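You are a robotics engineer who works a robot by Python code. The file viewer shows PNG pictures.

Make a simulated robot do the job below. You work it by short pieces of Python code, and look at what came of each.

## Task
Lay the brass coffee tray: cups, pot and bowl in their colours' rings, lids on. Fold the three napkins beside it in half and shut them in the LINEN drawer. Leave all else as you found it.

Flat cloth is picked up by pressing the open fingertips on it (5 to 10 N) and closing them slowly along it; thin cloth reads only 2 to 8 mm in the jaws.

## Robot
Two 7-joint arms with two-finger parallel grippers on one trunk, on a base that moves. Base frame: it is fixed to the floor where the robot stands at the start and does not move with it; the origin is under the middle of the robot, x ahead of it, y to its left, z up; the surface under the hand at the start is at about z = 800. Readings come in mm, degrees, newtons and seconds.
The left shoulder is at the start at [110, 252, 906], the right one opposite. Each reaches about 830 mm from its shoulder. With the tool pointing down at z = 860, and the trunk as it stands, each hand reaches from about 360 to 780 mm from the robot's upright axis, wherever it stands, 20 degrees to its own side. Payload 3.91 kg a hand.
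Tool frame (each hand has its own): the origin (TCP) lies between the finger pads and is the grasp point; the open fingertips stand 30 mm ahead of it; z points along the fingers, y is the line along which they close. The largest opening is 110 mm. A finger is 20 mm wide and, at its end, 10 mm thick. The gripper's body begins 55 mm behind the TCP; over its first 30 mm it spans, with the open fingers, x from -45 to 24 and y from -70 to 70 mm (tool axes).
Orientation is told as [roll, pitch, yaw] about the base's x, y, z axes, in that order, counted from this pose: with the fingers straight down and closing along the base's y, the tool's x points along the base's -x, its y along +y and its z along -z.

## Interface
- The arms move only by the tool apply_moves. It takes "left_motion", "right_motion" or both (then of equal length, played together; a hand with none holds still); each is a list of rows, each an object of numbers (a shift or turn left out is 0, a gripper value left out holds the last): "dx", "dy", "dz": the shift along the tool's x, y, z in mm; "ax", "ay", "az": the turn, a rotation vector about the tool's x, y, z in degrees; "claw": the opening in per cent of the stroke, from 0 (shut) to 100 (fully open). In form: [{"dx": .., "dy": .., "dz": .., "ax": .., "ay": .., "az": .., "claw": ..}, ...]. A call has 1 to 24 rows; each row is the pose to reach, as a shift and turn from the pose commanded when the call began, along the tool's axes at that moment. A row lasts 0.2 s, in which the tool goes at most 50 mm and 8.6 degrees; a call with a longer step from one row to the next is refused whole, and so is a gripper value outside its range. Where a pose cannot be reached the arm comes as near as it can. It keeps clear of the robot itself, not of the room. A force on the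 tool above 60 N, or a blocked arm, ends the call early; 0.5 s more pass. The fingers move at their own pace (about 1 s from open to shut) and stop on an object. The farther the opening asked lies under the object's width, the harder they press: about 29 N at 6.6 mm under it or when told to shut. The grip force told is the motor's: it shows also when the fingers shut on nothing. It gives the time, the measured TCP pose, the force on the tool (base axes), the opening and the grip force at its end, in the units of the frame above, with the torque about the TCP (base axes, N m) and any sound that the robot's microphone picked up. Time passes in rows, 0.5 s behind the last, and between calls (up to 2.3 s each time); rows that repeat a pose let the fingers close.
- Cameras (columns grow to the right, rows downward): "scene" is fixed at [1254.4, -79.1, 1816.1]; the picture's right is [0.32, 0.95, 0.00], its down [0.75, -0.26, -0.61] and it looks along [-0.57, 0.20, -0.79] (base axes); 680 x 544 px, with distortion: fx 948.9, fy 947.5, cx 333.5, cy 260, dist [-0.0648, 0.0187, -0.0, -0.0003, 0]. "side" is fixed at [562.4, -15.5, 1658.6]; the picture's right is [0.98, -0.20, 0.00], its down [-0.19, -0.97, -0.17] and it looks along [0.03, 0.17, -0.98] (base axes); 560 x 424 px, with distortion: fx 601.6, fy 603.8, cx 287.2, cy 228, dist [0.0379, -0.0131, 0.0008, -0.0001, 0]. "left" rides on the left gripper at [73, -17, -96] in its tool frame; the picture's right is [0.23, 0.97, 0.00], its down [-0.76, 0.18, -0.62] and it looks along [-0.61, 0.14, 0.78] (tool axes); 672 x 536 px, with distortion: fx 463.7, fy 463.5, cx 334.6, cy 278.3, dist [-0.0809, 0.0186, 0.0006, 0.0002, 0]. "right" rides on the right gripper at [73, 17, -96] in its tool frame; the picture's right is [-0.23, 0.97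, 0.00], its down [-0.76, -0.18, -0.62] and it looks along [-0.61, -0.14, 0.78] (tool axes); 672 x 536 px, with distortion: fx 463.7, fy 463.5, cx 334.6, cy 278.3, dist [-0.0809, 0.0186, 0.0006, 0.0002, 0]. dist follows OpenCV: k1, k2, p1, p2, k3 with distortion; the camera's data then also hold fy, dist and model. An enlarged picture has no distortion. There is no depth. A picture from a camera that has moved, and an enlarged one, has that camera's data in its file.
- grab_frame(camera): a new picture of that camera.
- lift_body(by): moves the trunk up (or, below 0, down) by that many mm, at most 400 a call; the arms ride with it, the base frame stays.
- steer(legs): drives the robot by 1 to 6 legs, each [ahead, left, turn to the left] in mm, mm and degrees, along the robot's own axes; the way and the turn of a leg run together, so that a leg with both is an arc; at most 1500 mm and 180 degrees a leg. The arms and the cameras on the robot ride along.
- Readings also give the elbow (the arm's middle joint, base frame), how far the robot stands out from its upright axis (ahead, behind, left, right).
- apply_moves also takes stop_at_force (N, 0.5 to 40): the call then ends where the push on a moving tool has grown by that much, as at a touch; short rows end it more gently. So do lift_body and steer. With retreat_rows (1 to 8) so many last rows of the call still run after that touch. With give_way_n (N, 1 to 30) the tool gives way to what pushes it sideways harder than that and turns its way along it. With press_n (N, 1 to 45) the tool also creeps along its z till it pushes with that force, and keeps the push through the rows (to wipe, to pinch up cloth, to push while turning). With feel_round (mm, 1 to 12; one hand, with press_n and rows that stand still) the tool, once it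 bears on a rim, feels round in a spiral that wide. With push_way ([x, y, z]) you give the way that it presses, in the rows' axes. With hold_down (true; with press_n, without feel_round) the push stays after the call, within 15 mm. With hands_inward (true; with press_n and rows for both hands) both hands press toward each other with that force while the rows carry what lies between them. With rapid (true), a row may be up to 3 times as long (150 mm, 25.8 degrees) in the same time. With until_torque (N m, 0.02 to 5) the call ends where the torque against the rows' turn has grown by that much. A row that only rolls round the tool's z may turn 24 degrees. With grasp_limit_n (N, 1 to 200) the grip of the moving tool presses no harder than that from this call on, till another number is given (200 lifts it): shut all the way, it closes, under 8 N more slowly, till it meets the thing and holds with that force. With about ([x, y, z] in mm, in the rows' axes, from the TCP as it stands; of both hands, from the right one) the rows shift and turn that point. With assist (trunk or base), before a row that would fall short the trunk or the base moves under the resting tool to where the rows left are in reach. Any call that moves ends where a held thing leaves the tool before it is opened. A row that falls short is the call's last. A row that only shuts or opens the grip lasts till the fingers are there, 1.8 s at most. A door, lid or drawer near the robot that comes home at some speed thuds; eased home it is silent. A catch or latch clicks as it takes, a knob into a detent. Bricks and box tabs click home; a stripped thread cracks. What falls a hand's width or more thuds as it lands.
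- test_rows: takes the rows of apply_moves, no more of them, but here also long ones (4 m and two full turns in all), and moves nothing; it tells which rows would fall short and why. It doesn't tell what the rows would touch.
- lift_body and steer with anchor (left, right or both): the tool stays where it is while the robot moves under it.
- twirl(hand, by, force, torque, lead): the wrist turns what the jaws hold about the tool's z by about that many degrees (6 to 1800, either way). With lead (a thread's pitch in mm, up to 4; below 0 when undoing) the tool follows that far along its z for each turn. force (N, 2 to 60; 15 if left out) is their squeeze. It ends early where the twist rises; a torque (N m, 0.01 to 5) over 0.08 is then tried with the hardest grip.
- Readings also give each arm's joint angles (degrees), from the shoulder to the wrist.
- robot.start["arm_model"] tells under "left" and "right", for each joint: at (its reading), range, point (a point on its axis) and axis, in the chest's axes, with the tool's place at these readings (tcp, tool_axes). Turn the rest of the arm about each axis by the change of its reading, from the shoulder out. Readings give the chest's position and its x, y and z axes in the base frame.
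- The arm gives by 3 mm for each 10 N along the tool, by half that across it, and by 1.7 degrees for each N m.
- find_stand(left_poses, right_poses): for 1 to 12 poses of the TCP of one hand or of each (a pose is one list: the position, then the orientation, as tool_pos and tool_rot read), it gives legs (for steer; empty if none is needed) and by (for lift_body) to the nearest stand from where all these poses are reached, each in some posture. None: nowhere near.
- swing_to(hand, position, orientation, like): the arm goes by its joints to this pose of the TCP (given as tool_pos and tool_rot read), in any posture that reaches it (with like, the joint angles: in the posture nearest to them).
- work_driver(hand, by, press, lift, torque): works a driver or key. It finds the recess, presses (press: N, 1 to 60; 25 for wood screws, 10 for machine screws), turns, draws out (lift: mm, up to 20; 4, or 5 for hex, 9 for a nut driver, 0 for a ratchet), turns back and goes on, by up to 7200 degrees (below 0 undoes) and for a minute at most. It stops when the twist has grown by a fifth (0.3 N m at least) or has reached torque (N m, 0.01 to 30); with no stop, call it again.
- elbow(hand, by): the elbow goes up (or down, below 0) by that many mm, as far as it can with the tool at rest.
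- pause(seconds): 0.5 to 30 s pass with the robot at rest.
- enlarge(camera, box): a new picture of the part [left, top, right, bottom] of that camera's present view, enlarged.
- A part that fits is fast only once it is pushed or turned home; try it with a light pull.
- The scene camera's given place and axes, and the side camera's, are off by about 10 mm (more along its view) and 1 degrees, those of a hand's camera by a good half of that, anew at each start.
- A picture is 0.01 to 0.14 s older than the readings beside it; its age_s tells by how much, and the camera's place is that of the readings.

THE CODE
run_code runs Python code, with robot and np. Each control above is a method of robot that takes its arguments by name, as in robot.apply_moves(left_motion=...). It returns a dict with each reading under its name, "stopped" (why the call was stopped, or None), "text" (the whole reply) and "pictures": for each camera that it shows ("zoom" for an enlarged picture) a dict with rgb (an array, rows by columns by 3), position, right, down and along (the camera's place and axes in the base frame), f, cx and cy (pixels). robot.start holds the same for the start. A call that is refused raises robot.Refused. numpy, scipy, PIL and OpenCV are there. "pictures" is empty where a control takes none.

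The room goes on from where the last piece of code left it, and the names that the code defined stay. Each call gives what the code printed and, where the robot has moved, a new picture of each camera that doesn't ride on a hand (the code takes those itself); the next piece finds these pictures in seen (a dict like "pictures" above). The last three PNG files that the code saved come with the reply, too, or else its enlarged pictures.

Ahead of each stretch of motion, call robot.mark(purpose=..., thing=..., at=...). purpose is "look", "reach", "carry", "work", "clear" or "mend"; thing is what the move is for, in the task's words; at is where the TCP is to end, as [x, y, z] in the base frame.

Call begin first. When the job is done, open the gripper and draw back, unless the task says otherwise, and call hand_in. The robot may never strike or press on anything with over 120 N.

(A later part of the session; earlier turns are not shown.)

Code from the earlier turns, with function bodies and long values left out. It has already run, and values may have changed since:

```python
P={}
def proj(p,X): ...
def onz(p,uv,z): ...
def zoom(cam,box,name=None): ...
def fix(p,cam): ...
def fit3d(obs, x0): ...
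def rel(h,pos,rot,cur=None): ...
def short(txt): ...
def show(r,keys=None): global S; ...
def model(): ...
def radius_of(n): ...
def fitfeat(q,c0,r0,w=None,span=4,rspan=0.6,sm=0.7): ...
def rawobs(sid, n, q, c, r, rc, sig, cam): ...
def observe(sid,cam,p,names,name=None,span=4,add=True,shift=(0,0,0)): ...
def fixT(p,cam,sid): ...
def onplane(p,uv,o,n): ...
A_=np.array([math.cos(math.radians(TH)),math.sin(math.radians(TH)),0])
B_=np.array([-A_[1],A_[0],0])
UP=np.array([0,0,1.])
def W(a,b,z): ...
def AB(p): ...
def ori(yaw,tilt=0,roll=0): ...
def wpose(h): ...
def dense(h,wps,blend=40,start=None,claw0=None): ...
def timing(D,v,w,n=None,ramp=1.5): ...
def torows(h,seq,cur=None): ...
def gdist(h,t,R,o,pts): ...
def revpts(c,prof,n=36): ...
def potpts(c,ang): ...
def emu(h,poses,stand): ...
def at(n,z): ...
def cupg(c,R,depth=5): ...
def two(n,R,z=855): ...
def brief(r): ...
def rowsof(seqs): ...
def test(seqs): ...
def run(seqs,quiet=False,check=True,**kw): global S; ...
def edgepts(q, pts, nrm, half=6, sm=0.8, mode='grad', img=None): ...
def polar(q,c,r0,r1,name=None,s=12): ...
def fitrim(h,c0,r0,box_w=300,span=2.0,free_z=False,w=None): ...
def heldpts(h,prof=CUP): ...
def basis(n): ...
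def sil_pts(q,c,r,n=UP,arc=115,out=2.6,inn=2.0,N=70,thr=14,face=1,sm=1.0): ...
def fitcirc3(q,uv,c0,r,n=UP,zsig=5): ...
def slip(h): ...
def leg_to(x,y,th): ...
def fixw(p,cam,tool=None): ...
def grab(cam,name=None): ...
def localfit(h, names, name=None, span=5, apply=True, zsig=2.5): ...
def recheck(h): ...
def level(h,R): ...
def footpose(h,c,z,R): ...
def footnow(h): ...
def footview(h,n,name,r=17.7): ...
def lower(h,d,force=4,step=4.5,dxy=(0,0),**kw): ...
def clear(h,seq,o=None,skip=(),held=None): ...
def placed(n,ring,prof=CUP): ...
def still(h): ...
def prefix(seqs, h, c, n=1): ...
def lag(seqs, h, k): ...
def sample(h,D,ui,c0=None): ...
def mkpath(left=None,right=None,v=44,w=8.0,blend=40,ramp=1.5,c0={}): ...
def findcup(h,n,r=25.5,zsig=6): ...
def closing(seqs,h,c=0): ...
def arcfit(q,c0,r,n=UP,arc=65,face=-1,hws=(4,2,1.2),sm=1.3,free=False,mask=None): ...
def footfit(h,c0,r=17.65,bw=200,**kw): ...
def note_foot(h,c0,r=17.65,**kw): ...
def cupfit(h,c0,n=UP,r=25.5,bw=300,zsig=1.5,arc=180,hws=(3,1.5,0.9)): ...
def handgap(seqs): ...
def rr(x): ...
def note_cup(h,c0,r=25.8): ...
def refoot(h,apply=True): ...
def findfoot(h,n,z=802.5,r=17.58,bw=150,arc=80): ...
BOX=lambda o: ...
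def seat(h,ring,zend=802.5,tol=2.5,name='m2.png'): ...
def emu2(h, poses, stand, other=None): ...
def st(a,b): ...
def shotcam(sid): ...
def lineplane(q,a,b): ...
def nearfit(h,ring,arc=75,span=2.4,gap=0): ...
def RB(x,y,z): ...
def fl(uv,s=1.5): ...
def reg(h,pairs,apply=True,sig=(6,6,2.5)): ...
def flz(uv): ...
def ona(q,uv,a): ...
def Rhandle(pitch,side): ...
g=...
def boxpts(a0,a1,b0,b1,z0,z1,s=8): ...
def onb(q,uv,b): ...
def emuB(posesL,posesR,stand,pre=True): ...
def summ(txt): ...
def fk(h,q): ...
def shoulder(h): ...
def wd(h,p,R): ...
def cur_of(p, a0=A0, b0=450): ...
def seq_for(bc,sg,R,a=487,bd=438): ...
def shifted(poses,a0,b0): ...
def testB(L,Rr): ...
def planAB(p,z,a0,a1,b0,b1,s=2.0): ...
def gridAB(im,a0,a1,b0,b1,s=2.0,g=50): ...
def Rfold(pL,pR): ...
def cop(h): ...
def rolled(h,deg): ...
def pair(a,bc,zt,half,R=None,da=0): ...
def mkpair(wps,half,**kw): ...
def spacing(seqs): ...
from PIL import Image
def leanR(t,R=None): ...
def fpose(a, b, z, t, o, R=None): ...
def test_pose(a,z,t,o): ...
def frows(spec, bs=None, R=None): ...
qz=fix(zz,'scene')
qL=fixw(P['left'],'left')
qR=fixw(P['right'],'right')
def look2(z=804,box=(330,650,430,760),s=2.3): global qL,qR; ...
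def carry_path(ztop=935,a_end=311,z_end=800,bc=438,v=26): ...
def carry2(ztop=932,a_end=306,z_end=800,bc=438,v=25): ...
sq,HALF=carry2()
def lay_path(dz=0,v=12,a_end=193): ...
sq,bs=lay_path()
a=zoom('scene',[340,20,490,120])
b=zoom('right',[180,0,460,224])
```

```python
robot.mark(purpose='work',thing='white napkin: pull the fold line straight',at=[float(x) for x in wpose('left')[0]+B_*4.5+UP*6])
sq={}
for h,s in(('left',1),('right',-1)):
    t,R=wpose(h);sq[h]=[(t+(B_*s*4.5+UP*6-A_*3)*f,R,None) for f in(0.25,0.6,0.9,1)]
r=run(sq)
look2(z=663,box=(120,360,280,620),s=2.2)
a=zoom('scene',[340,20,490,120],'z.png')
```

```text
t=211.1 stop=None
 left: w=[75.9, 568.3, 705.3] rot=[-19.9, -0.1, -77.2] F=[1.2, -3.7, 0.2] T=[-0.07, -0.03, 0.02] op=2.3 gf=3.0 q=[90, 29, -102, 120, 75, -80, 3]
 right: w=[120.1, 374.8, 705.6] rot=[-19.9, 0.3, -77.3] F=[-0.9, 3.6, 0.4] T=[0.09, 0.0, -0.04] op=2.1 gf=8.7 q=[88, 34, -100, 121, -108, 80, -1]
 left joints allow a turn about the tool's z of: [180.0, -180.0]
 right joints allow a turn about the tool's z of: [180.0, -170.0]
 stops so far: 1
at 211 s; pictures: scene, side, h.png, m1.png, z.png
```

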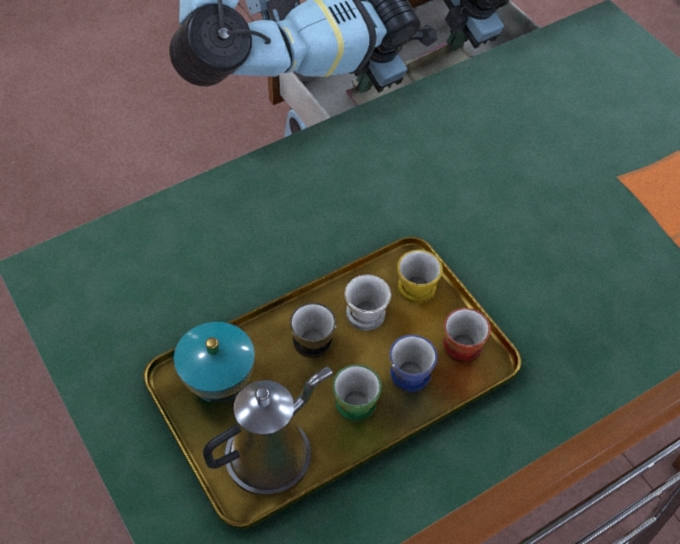

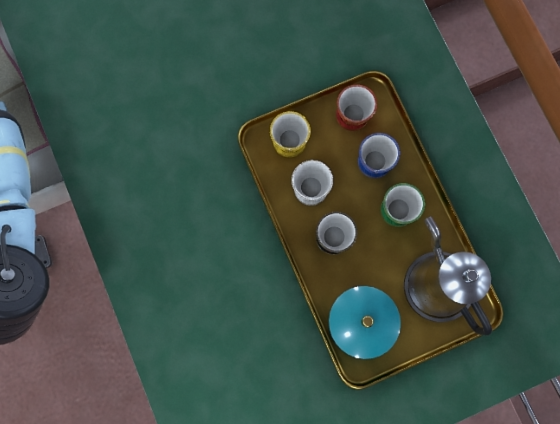

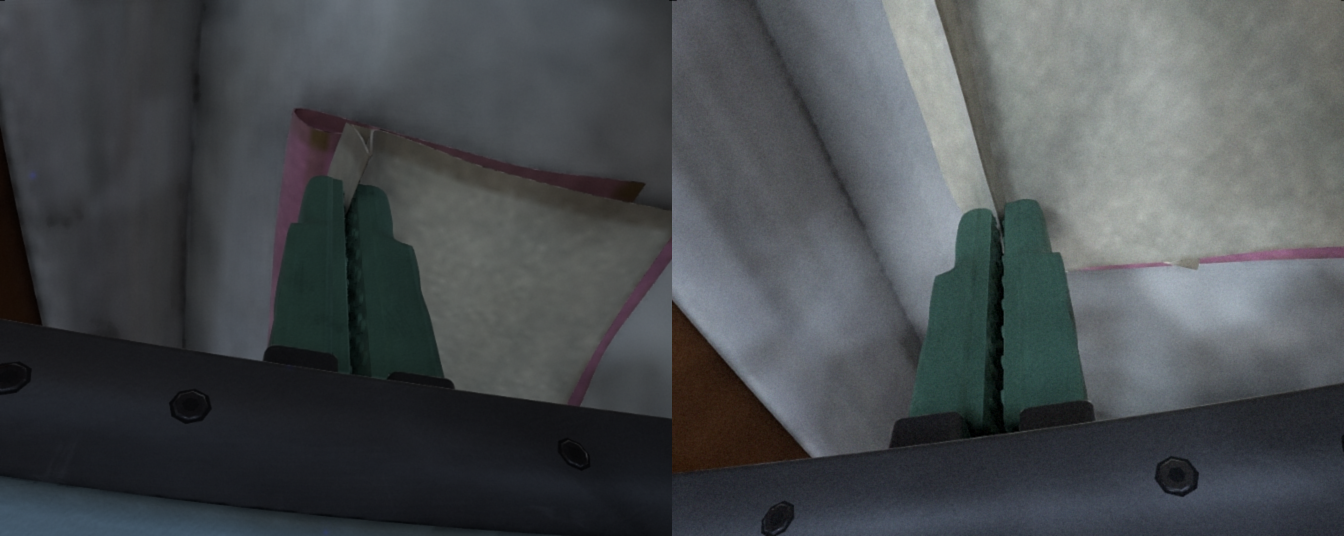

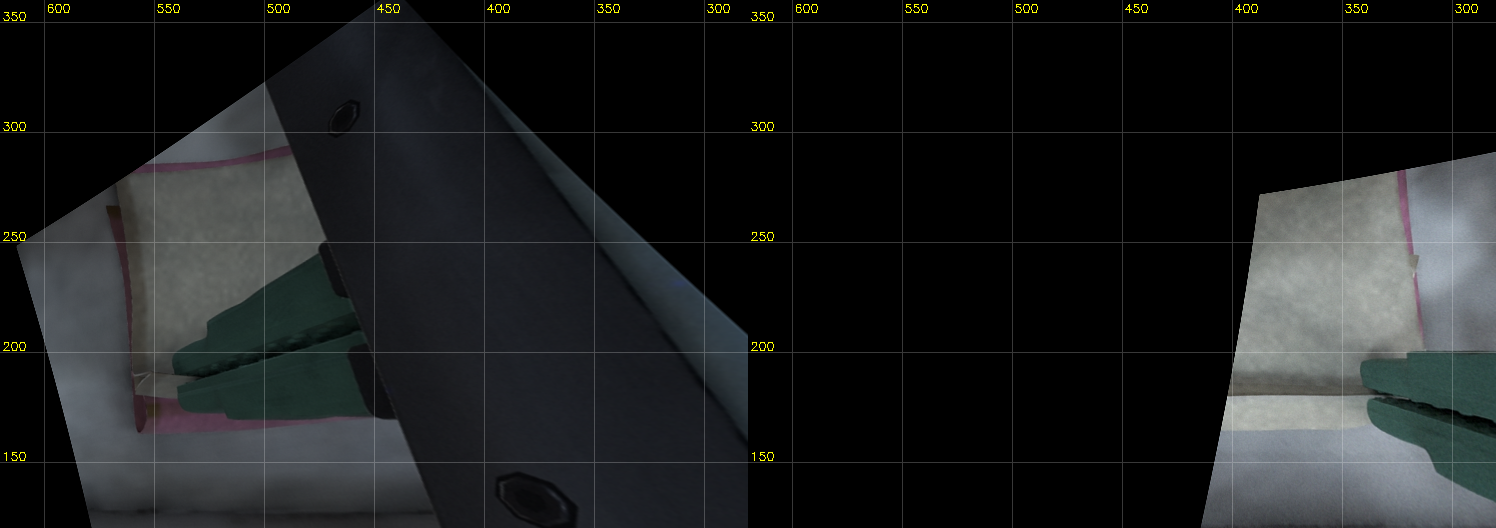

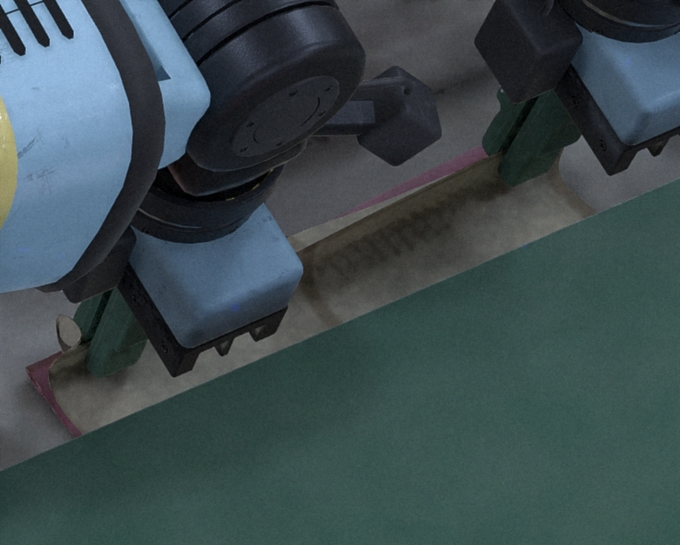

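```python
b=zoom('right',[455,225,565,313]);c=zoom('left',[500,130,672,268])
Image.fromarray(np.hstack([b['rgb'],c['rgb']])).save('z2.png')
a=zoom('side',[0,60,80,200]);Image.fromarray(a['rgb']).save('z.png')
a=zoom('scene',[340,65,400,113]);Image.fromarray(a['rgb']).save('z3.png')
```

```text
at 211 s; pictures: z2.png, z.png, z3.png
```

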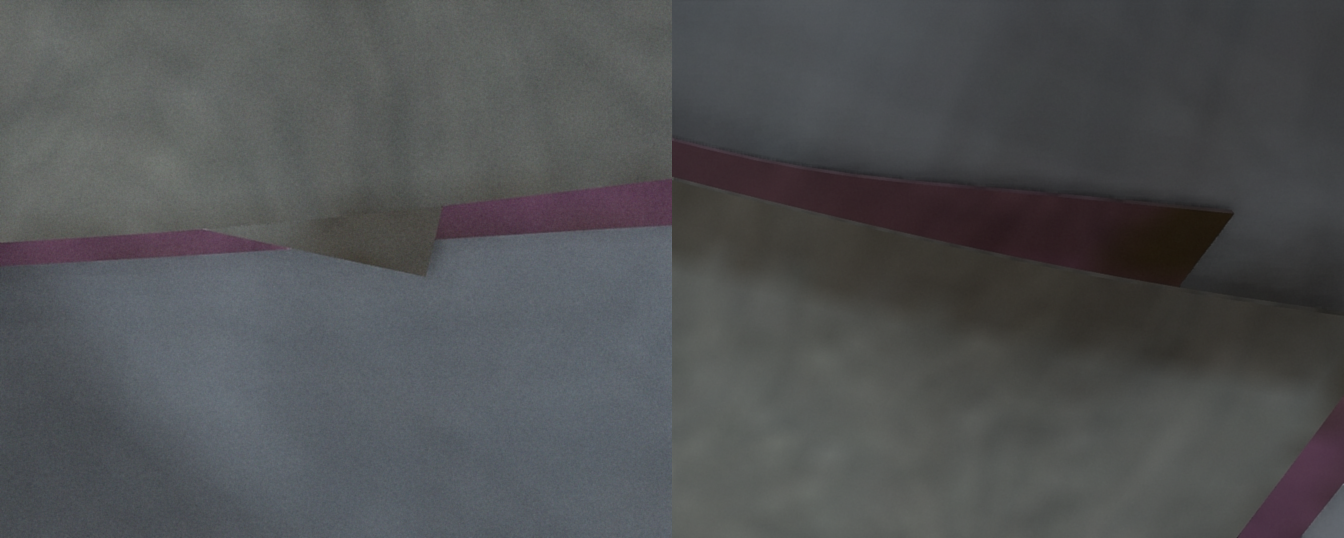

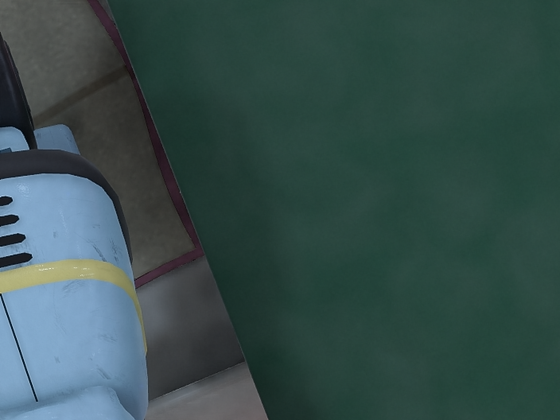

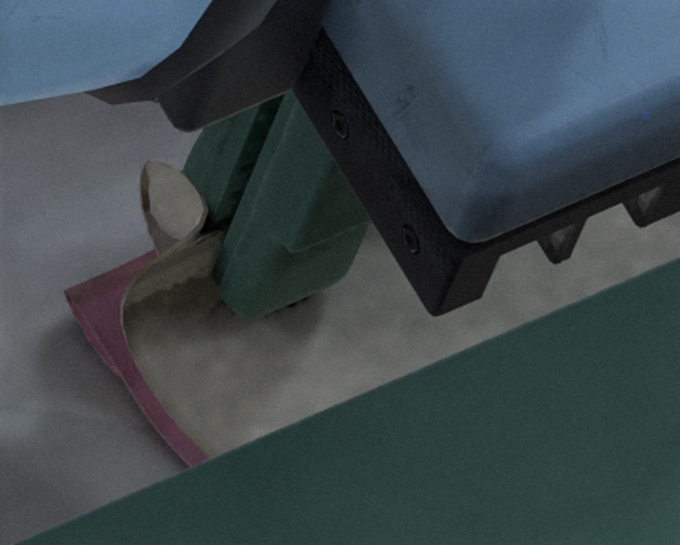

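```python
tL,_=wpose('left');tR,_=wpose('right');HALF=np.linalg.norm(tL-tR)/2;print(HALF,AB(tL),AB(tR))
bc=(AB(tL)[1]+AB(tR)[1])/2
bs={'left':bc+HALF-0.6,'right':bc-HALF+0.6}
spec=[(192,680,16),(200,689,9),(212,703,2),(229,722,0),(248,742,0),(268,760,0),(288,775,0),(304,785,0),(311,790,0)]
sq=frows([(a,z,t,2,None) for a,z,t in spec],bs)
for h in sq: print(h,clear(h,sq[h]))
robot.mark(purpose='mend',thing='white napkin: let the slack bottom layer hang out',at=[float(x) for x in sq['left'][-1][0]])
r=run(sq)
grab('left');grab('right');Image.fromarray(np.hstack([P['left']['rgb'],P['right']['rgb']])).save('h.png')
a=zoom('scene',[370,20,520,120],'z.png')
```

```text
99.22774897218761 [199.9 537.3 705.3] [200.1 338.9 705.6]
left {'edge': (15, 'tip+', 8), 'front': (29, 'body', 1), 'floor': (21, 'tip+', 0)}
right {'edge': (15, 'tip+', 8), 'front': (29, 'body', 1), 'floor': (21, 'tip+', 0)}
t=213.3 stop=None
 left: w=[183.4, 592.4, 820.7] rot=[0.0, 0.1, -77.0] F=[1.2, -3.1, -0.3] T=[-0.07, 0.04, -0.02] op=2.3 gf=3.2 q=[106, 30, -93, 124, 75, -88, 4]
 right: w=[226.8, 399.3, 820.9] rot=[0.1, 0.1, -77.1] F=[-1.2, 2.9, 0.4] T=[0.09, -0.02, -0.01] op=2.1 gf=7.9 q=[103, 35, -92, 126, -107, 88, 1]
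 left joints allow a turn about the tool's z of: [180.0, -180.0]
 right joints allow a turn about the tool's z of: [180.0, -180.0]
 stops so far: 1
at 214 s; pictures: scene, side, h.png, z.png
```

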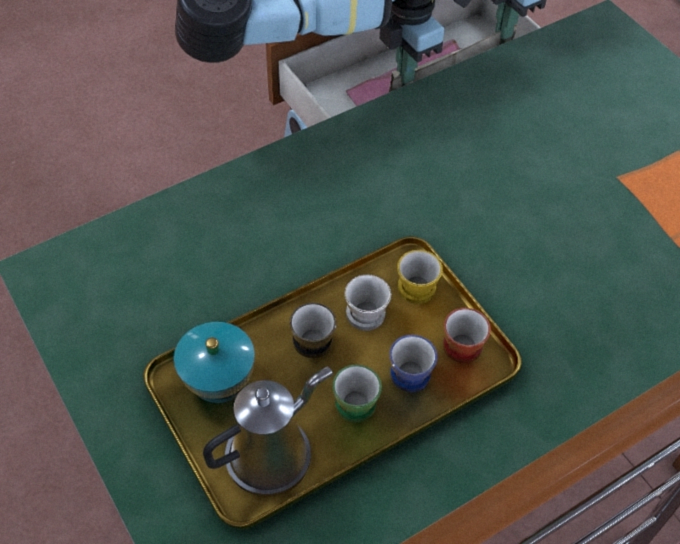

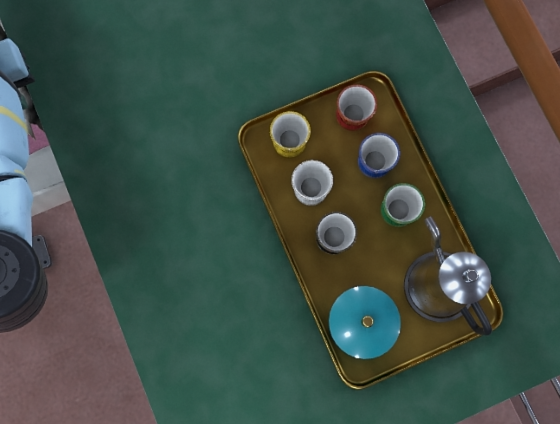

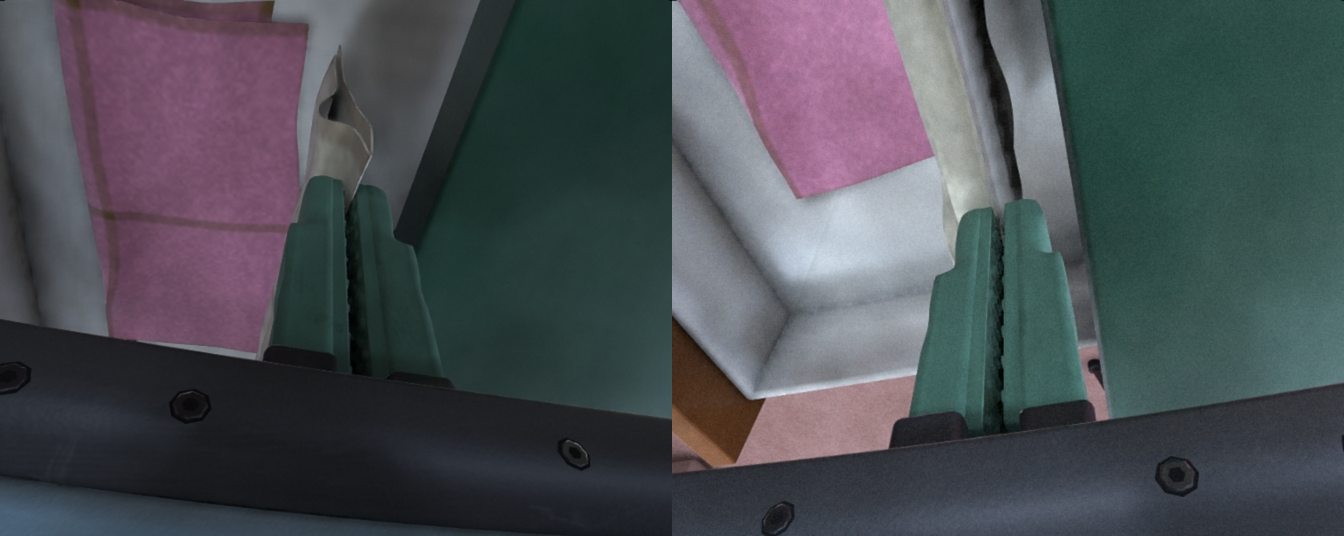

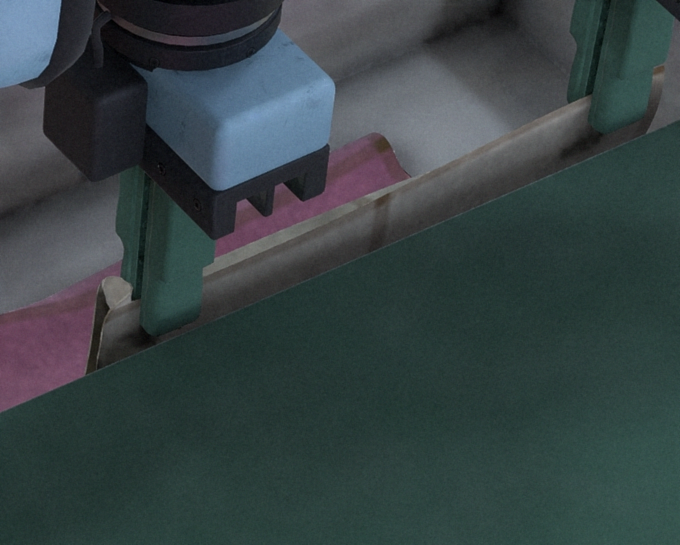

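```python
a=zoom('scene',[380,58,425,94]);b=zoom('right',[240,170,370,274]);
Image.fromarray(np.hstack([a['rgb'][:536],b['rgb']])).save('z.png')
qz=fix(a,'scene');t,R=wpose('right');print(np.round(AB(t+R[:,2]*30),1))
g=t+R[:,2]*30
for nm,p in [('tip',g),('tip-b10',g-B_*10),('tip-b25',g-B_*25),('tip-b25+z17',g-B_*25+UP*17)]: print(nm,np.round(proj(qz,p)))
c=zoom('side',[0,70,70,170],'z2.png')
```

```text
Traceback (most recent call last):
  File "code148", line 2, in <module>
    Image.fromarray(np.hstack([a['rgb'][:536],b['rgb']])).save('z.png')
                    ~~~~~~~~~^^^^^^^^^^^^^^^^^^^^^^^^^^^
ValueError: all the input array dimensions except for the concatenation axis must match exactly, but along dimension 0, the array at index 0 has size 536 and the array at index 1 has size 538
at 214 s; pictures: 988_zoom.png, 989_zoom.png
```

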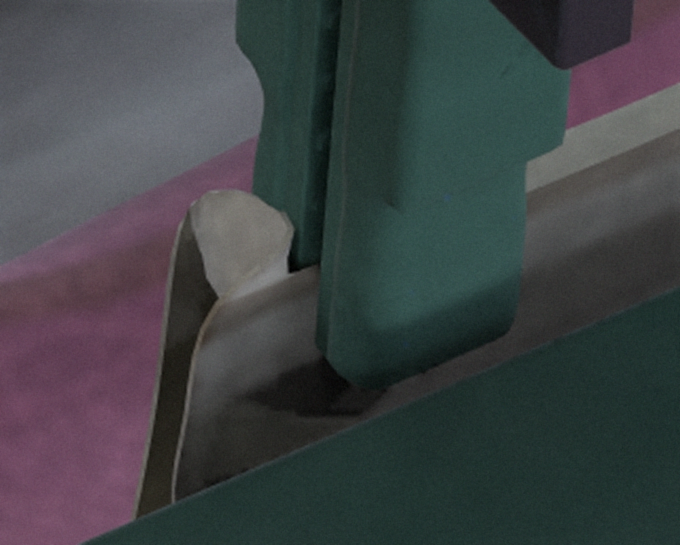

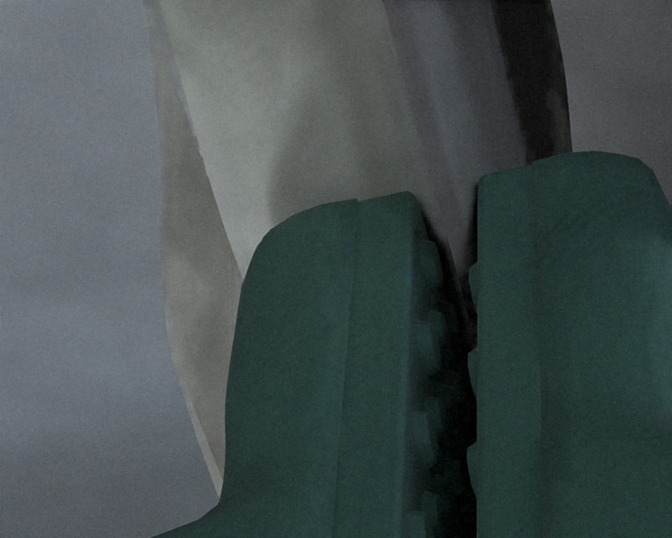

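```python
tL,_=wpose('left');tR,_=wpose('right');HALF=np.linalg.norm(tL-tR)/2;bc=(AB(tL)[1]+AB(tR)[1])/2;print(HALF,bc)
wps=[(314,bc,778),(304,bc,767),(283,bc,757),(263,bc,742),(241,bc,717),(220,bc,692),(206,bc,675),(199,bc,669)]
sq=mkpair(wps,HALF-0.4,blend=10,v=13,ramp=1.5)
for h in sq: print(h,len(sq[h]),clear(h,sq[h]))
robot.mark(purpose='carry',thing='white napkin, folded, onto the pink one in the LINEN drawer',at=[float(x) for x in sq['left'][-1][0]])
r=run(sq)
look2(z=663,box=(120,360,280,620),s=2.2)
a=zoom('scene',[340,20,490,120],'z.png')
```

```text
98.94429841535852 438.0687407857861
left 15 {'edge': (10, 'fin+', 1), 'front': (13, 'body', 14), 'floor': (13, 'tip+', 14), 'box': (21, 'body', 14)}
right 15 {'edge': (10, 'fin+', 1), 'front': (13, 'body', 14), 'floor': (13, 'tip+', 14), 'box': (21, 'body', 14)}
t=217.5 stop=None
 left: w=[74.7, 567.8, 698.8] rot=[0.1, -0.2, -77.4] F=[1.3, -2.9, 0.2] T=[-0.07, 0.03, -0.02] op=2.3 gf=2.8 q=[90, 28, -108, 129, 49, -84, 18]
 right: w=[118.0, 375.0, 698.1] rot=[0.2, 0.2, -77.0] F=[-0.9, 3.2, 1.6] T=[0.1, 0.01, -0.01] op=2.1 gf=8.5 q=[86, 34, -107, 130, -134, 83, 14]
 left joints allow a turn about the tool's z of: [220.0, -200.0]
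 right joints allow a turn about the tool's z of: [200.0, -220.0]
 stops so far: 1
at 218 s; pictures: scene, side, h.png, m1.png, z.png
```

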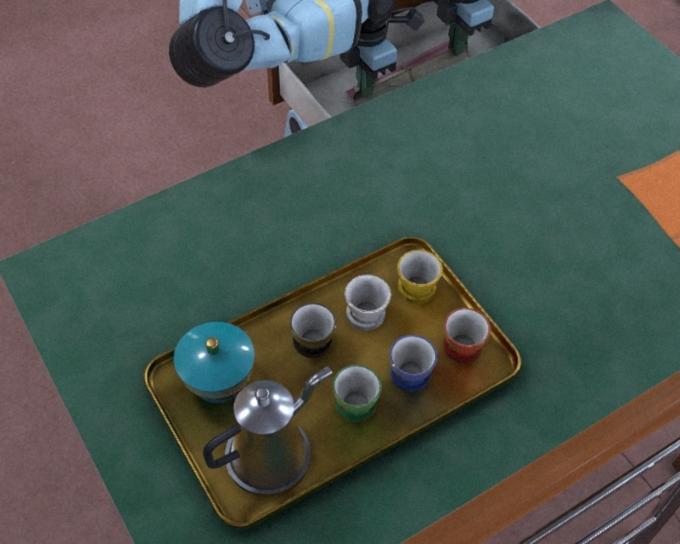

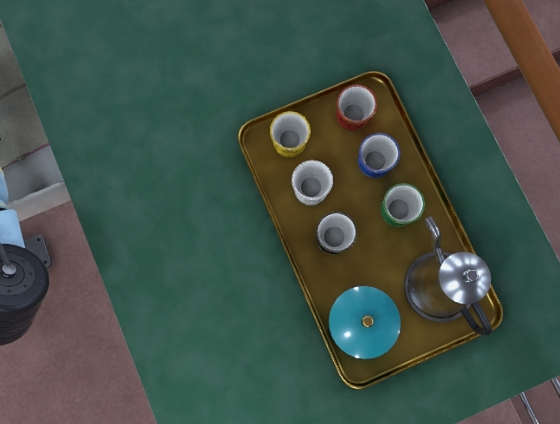

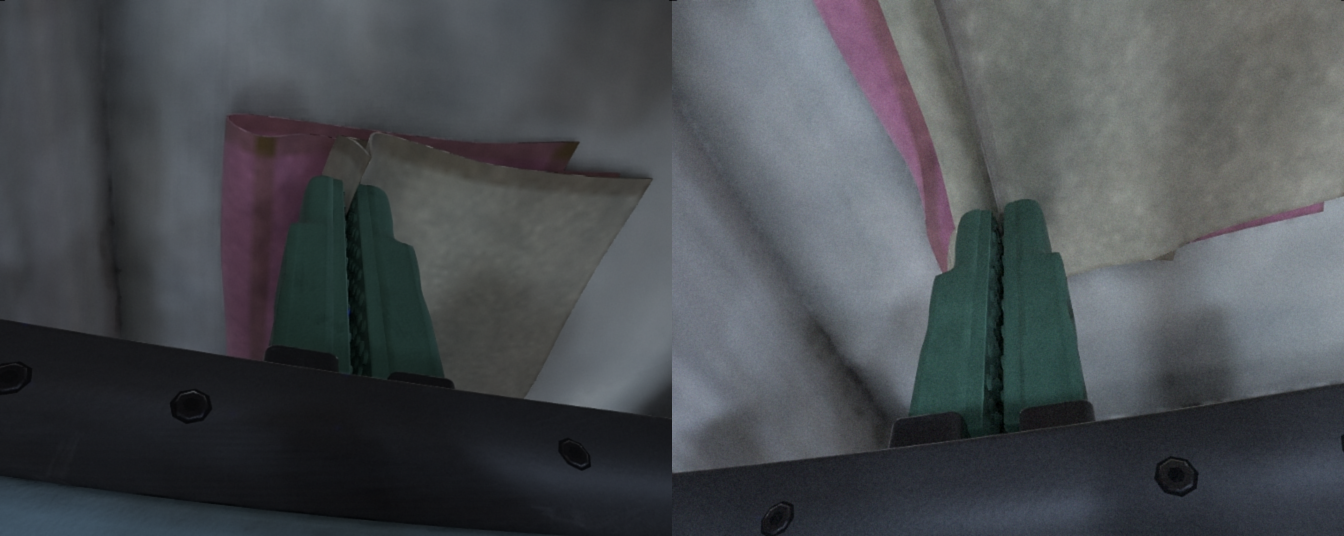

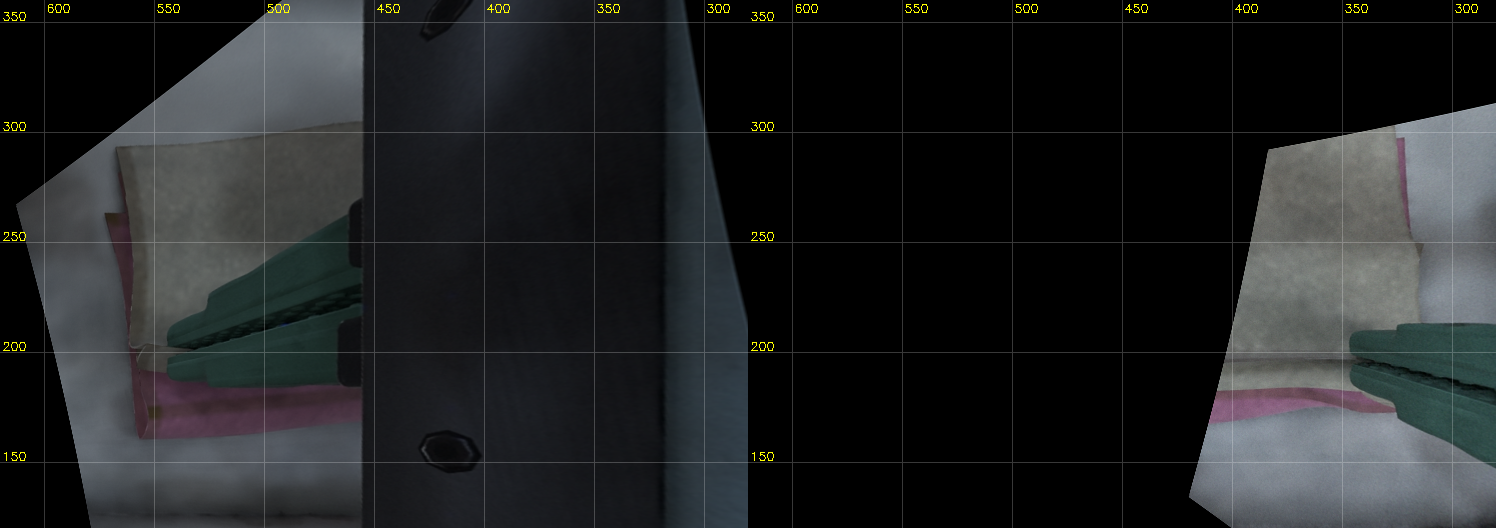

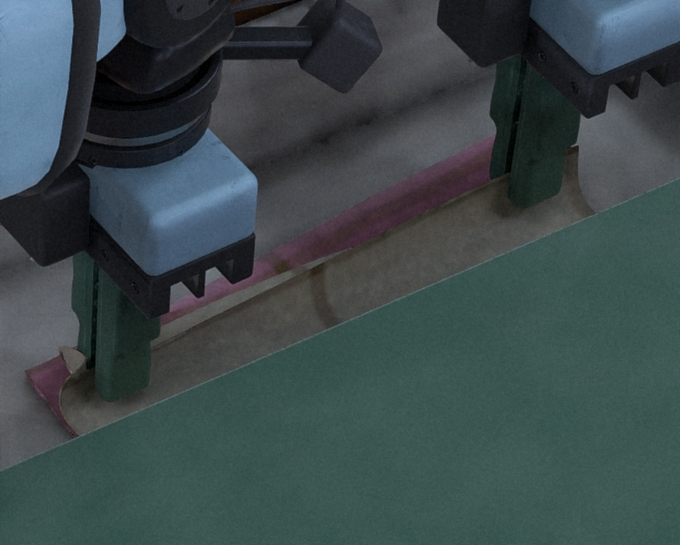

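```python
t,R=wpose('right')
robot.mark(purpose='mend',thing='white napkin: free the bunched corner at the right jaws',at=[float(x) for x in t+UP*4+B_*3])
r=run({'right':[(t+UP*3+B_*2,R,None),(t+UP*4+B_*3,R,None),(t+UP*4+B_*3,R,30)]})
look2(z=663,box=(120,360,280,620),s=2.2)
a=zoom('scene',[340,62,400,110],'z.png')
```

```text
t=218.4 stop=None
 left: w=[74.8, 568.9, 698.6] rot=[0.1, 0.0, -77.4] F=[0.5, -0.2, 0.3] T=[0.02, 0.04, -0.02] op=2.3 gf=2.8 q=[90, 28, -108, 129, 49, -84, 18]
 right: w=[118.3, 377.1, 701.6] rot=[0.0, -0.2, -77.4] F=[-0.5, 0.2, 0.3] T=[-0.02, -0.07, 0.0] op=30.2 gf=0.0 q=[87, 33, -106, 131, -133, 84, 14]
 right joints allow a turn about the tool's z of: [200.0, -220.0]
 stops so far: 1
at 219 s; pictures: scene, side, h.png, m1.png, z.png
```

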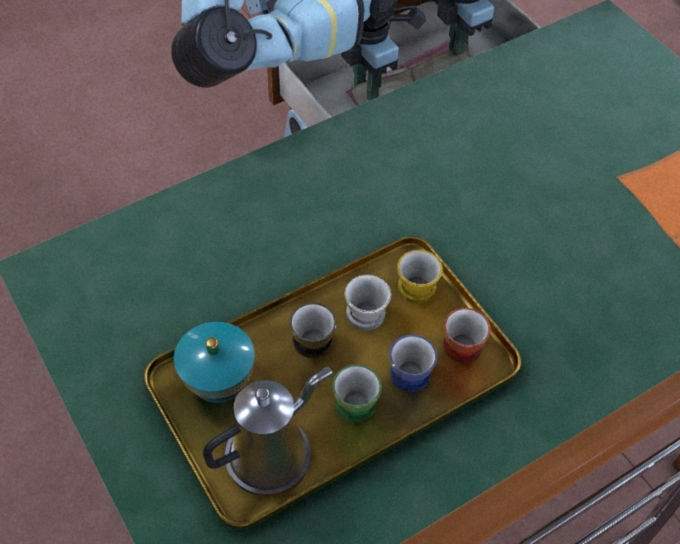

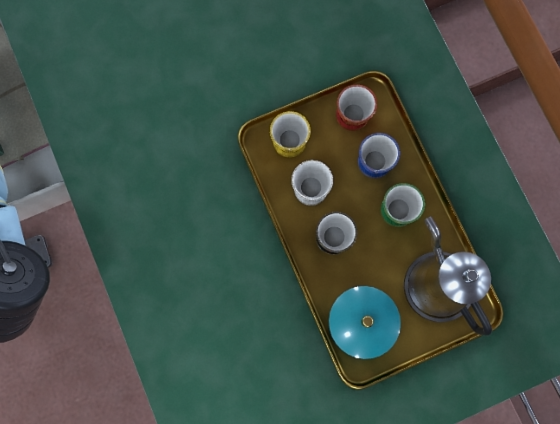

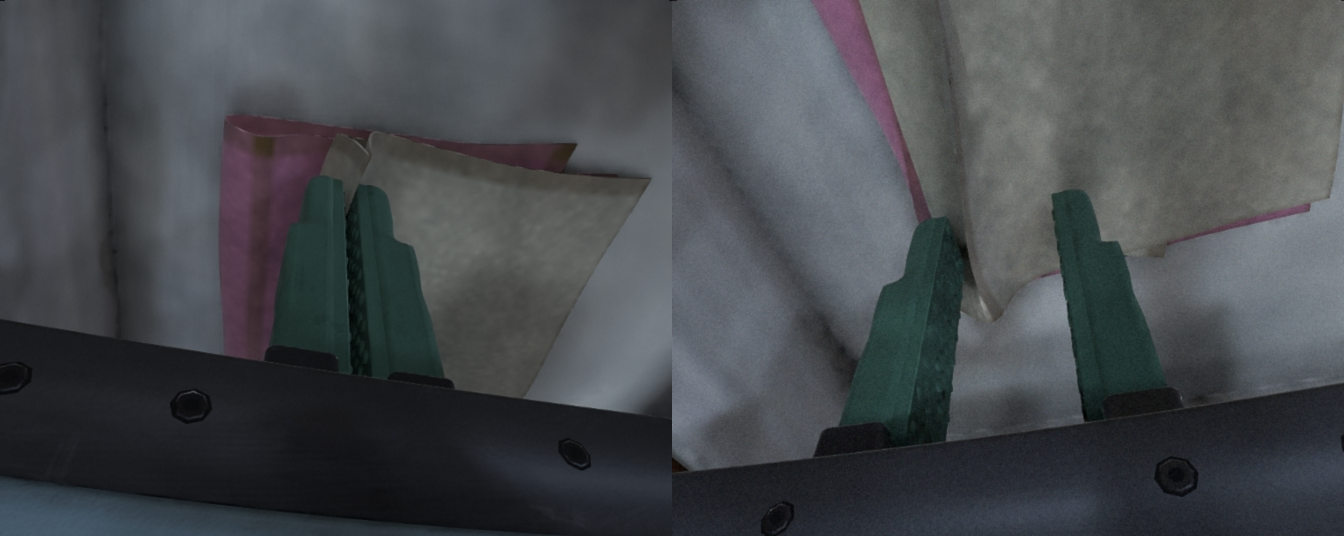

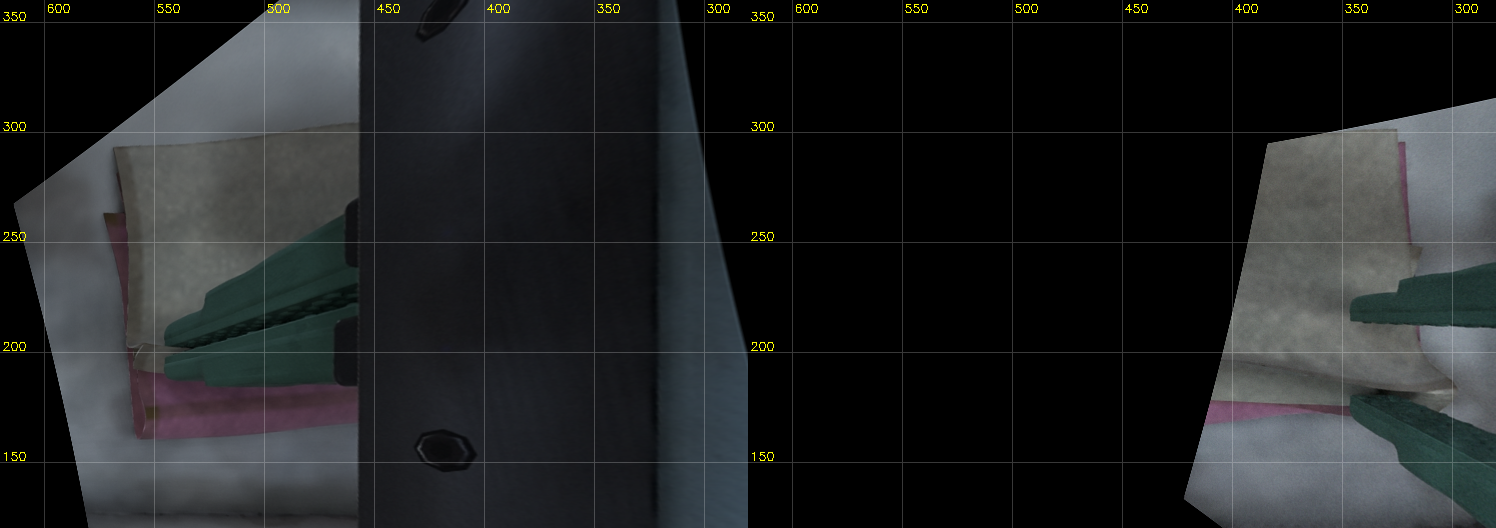

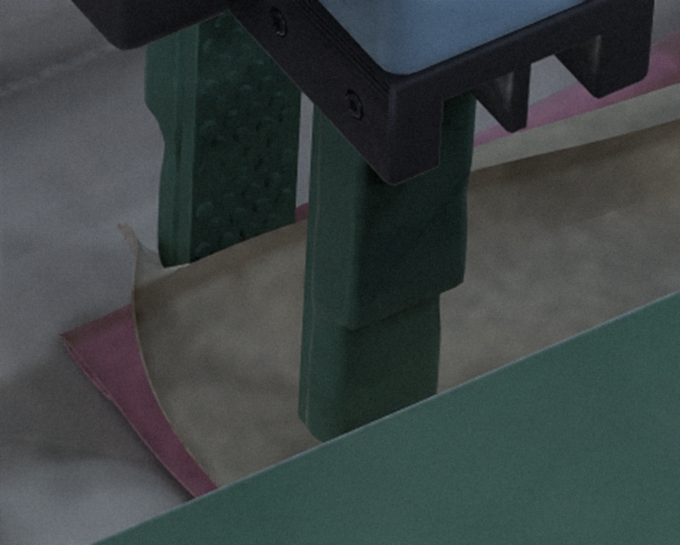

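```python
t,R=wpose('right')
sq={'right':[(t+UP*8,R,None),(t+UP*18+B_*3,R,36),(t+UP*24+B_*12-A_*3,R,40),(t+UP*24+B_*17-A_*5,R,40)]}
print(clear('right',sq['right']),handgap({'right':sq['right'],'left':[still('left')]*4}))
r=run(sq)
look2(z=663,box=(120,360,280,620),s=2.2)
a=zoom('scene',[340,50,430,122],'z.png')
```

```text
{'front': (11, 'body', 3), 'box': (31, 'body', 0), 'floor': (24, 'tip+', 0)} [39, 36, 27, 22]
t=219.9 stop=None
 left: w=[75.0, 568.6, 698.7] rot=[0.1, 0.0, -77.4] F=[0.6, -0.3, 0.4] T=[0.04, 0.06, -0.03] op=2.3 gf=3.0 q=[90, 28, -108, 129, 49, -84, 18]
 right: w=[109.4, 393.1, 726.6] rot=[0.0, -0.2, -77.4] F=[-0.2, 0.0, 0.1] T=[0.0, -0.02, 0.0] op=40.3 gf=0.0 q=[88, 30, -104, 133, -130, 89, 17]
 right joints allow a turn about the tool's z of: [180.0, -220.0]
 stops so far: 1
at 220 s; pictures: scene, side, h.png, m1.png, z.png
```

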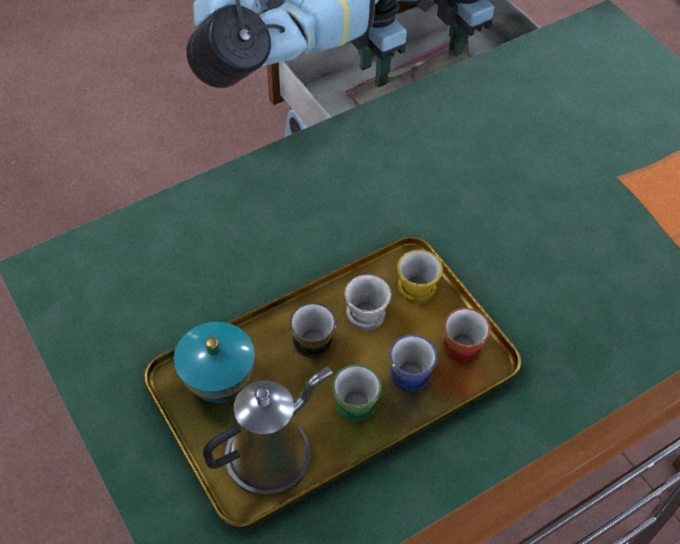

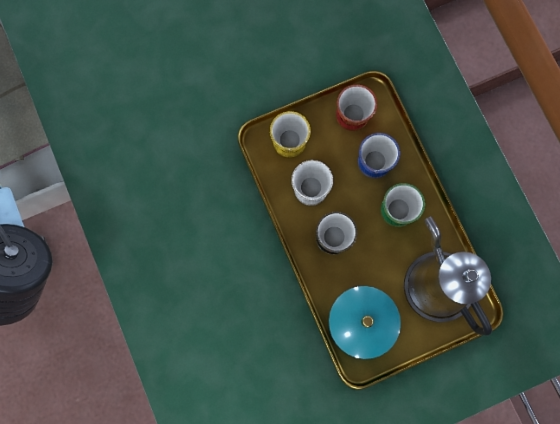

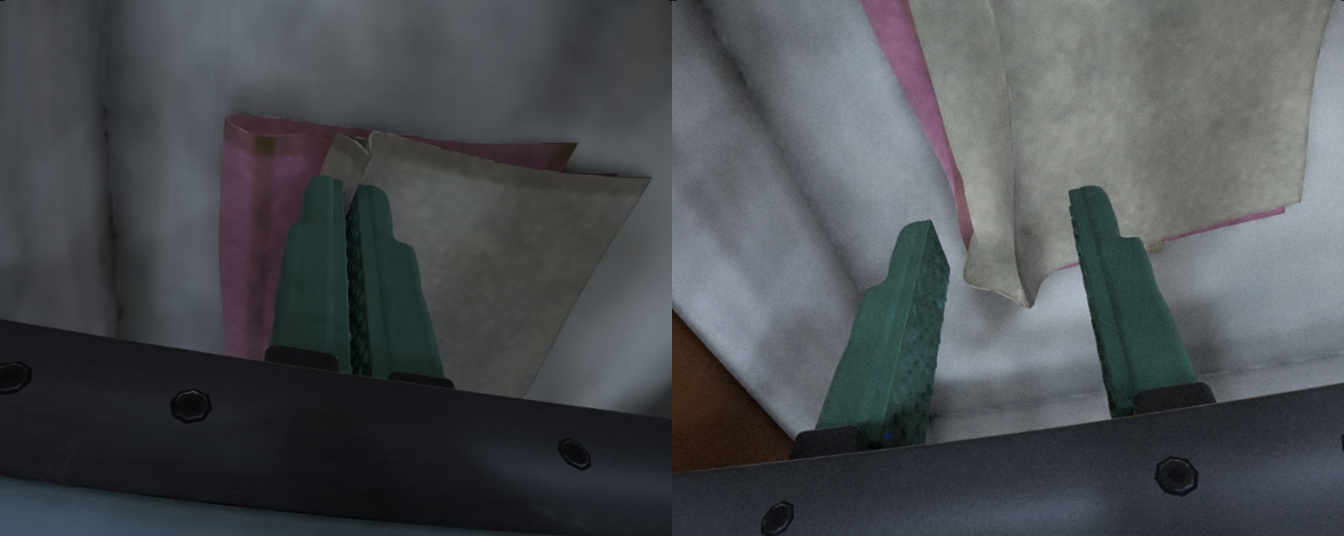

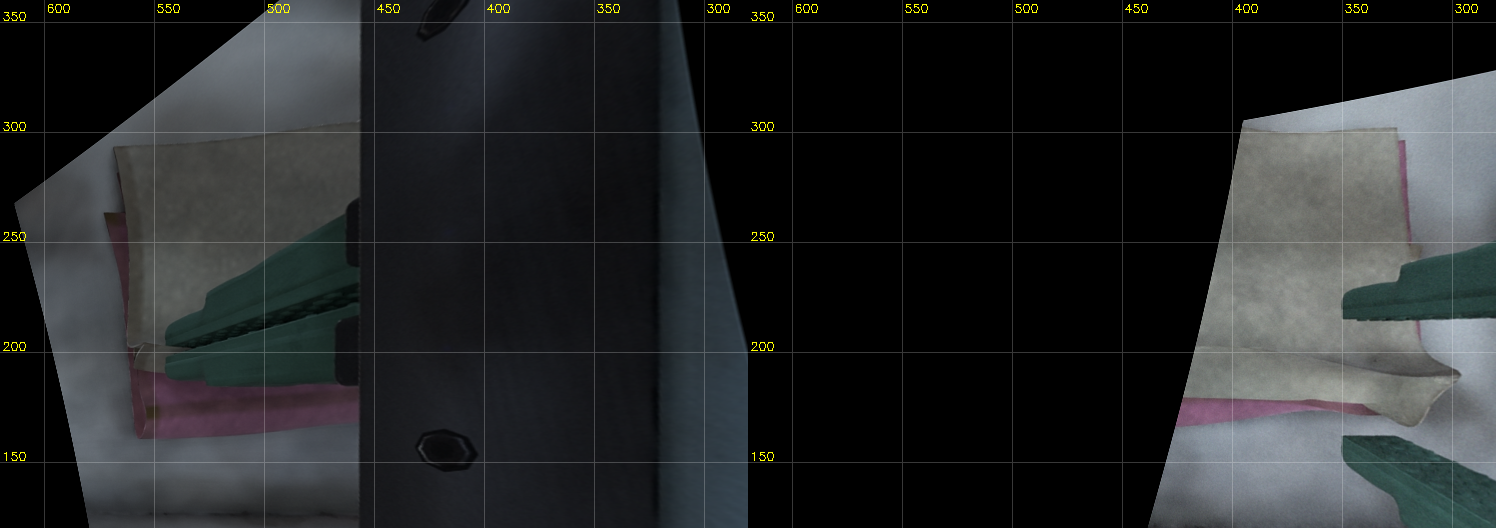

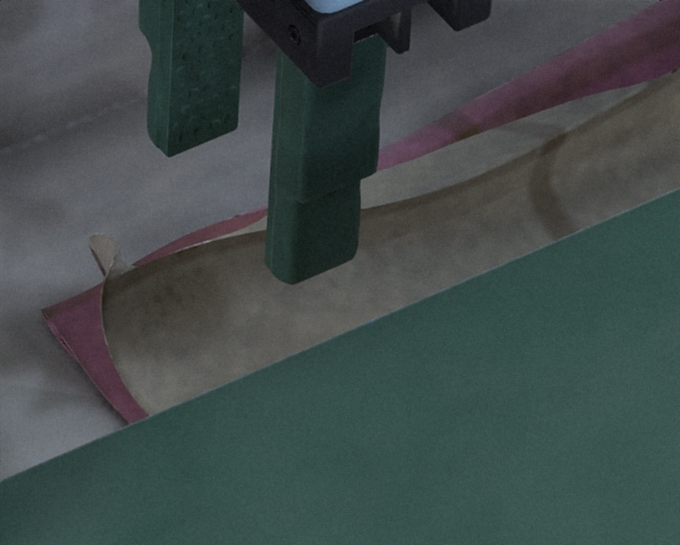

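```python
qz=fix(a,'scene')
crestS=np.array([(108,290),(135,266),(180,247),(230,236),(266,230),(362,208),(420,198),(480,175),(545,143),(600,112),(660,80)],float)
def dist_poly(p,poly):
    best=1e9
    for u,v in zip(poly[:-1],poly[1:]):
        t=np.clip((p-u)@(v-u)/((v-u)@(v-u)),0,1);best=min(best,np.linalg.norm(p-u-t*(v-u)))
    return best
b=zoom('right',[220,60,420,320],'z.png')
for uv in [(320,10),(335,90),(341,160),(343,215),(347,265),(358,303)]:
    res=[]
    for z in np.arange(660,705,1.0):
        X=onz(qR,uv,z)[0];res.append((dist_poly(np.ravel(proj(qz,X)),crestS),z,AB(X)))
    d,z,X=min(res,key=lambda x:x[0]);print(uv,round(d,1),np.round(X))
t,R=wpose('right');print('tips',np.round(AB(t+R[:,2]*30),1))
y=R[:,1]*np.sign(R[:,1]@A_)
for nm,p in [('far tip inner -b',t+R[:,2]*30+y*20.15-B_*10),('near tip inner -b',t+R[:,2]*30-y*20.15-B_*10),('near tip inner +b',t+R[:,2]*30-y*20.15+B_*10)]: print(nm,np.round(proj(qz,p)))
```

```text
(320, 10) 1.0 [204. 416. 680.]
(335, 90) 1.5 [203. 396. 682.]
(341, 160) 0.2 [200. 376. 684.]
(343, 215) 0.4 [196. 357. 685.]
(347, 265) 0.9 [194. 339. 687.]
(358, 303) 7.0 [193. 319. 685.]
tips [193.8 359.  696.6]
far tip inner -b [[265. 253.]]
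near tip inner -b [[171. 149.]]
near tip inner +b [[243. 119.]]
at 220 s; pictures: z.png
```

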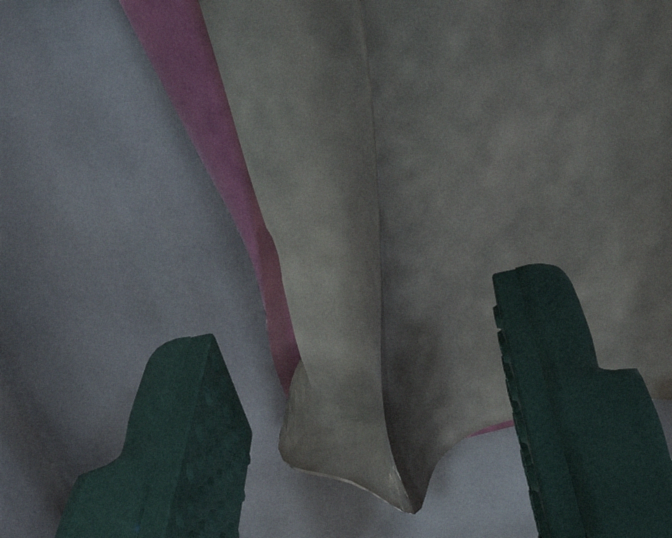

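```python
t,R=wpose('right');g=W(196,358.5,701.5)
sq={'right':[(t+(g-t)*f,R,c) for f,c in((0.15,30),(0.45,30),(0.8,30),(1,30))]}
print(clear('right',sq['right']))
robot.mark(purpose='mend',thing='white napkin: grip its fold anew',at=[float(x) for x in g])
r=run(sq)
b=zoom('right',[220,60,420,320]);a=zoom('scene',[340,50,430,122],'z2.png');Image.fromarray(b['rgb']).save('z.png')
```

```text
{'front': (9, 'body', 1), 'floor': (15, 'tip+', 3), 'box': (23, 'body', 3)}
t=221.1 stop=None
 left: w=[75.0, 568.6, 698.7] rot=[0.1, 0.0, -77.4] F=[0.4, -0.2, 0.3] T=[0.03, 0.04, -0.02] op=2.3 gf=3.4 q=[90, 28, -108, 129, 49, -84, 18]
 right: w=[111.6, 392.5, 700.9] rot=[0.0, -0.2, -77.4] F=[-0.4, 0.0, 0.6] T=[0.0, -0.04, 0.01] op=30.2 gf=0.0 q=[86, 30, -106, 129, -133, 85, 16]
 right joints allow a turn about the tool's z of: [200.0, -220.0]
 stops so far: 1
at 221 s; pictures: scene, side, z2.png, z.png
```

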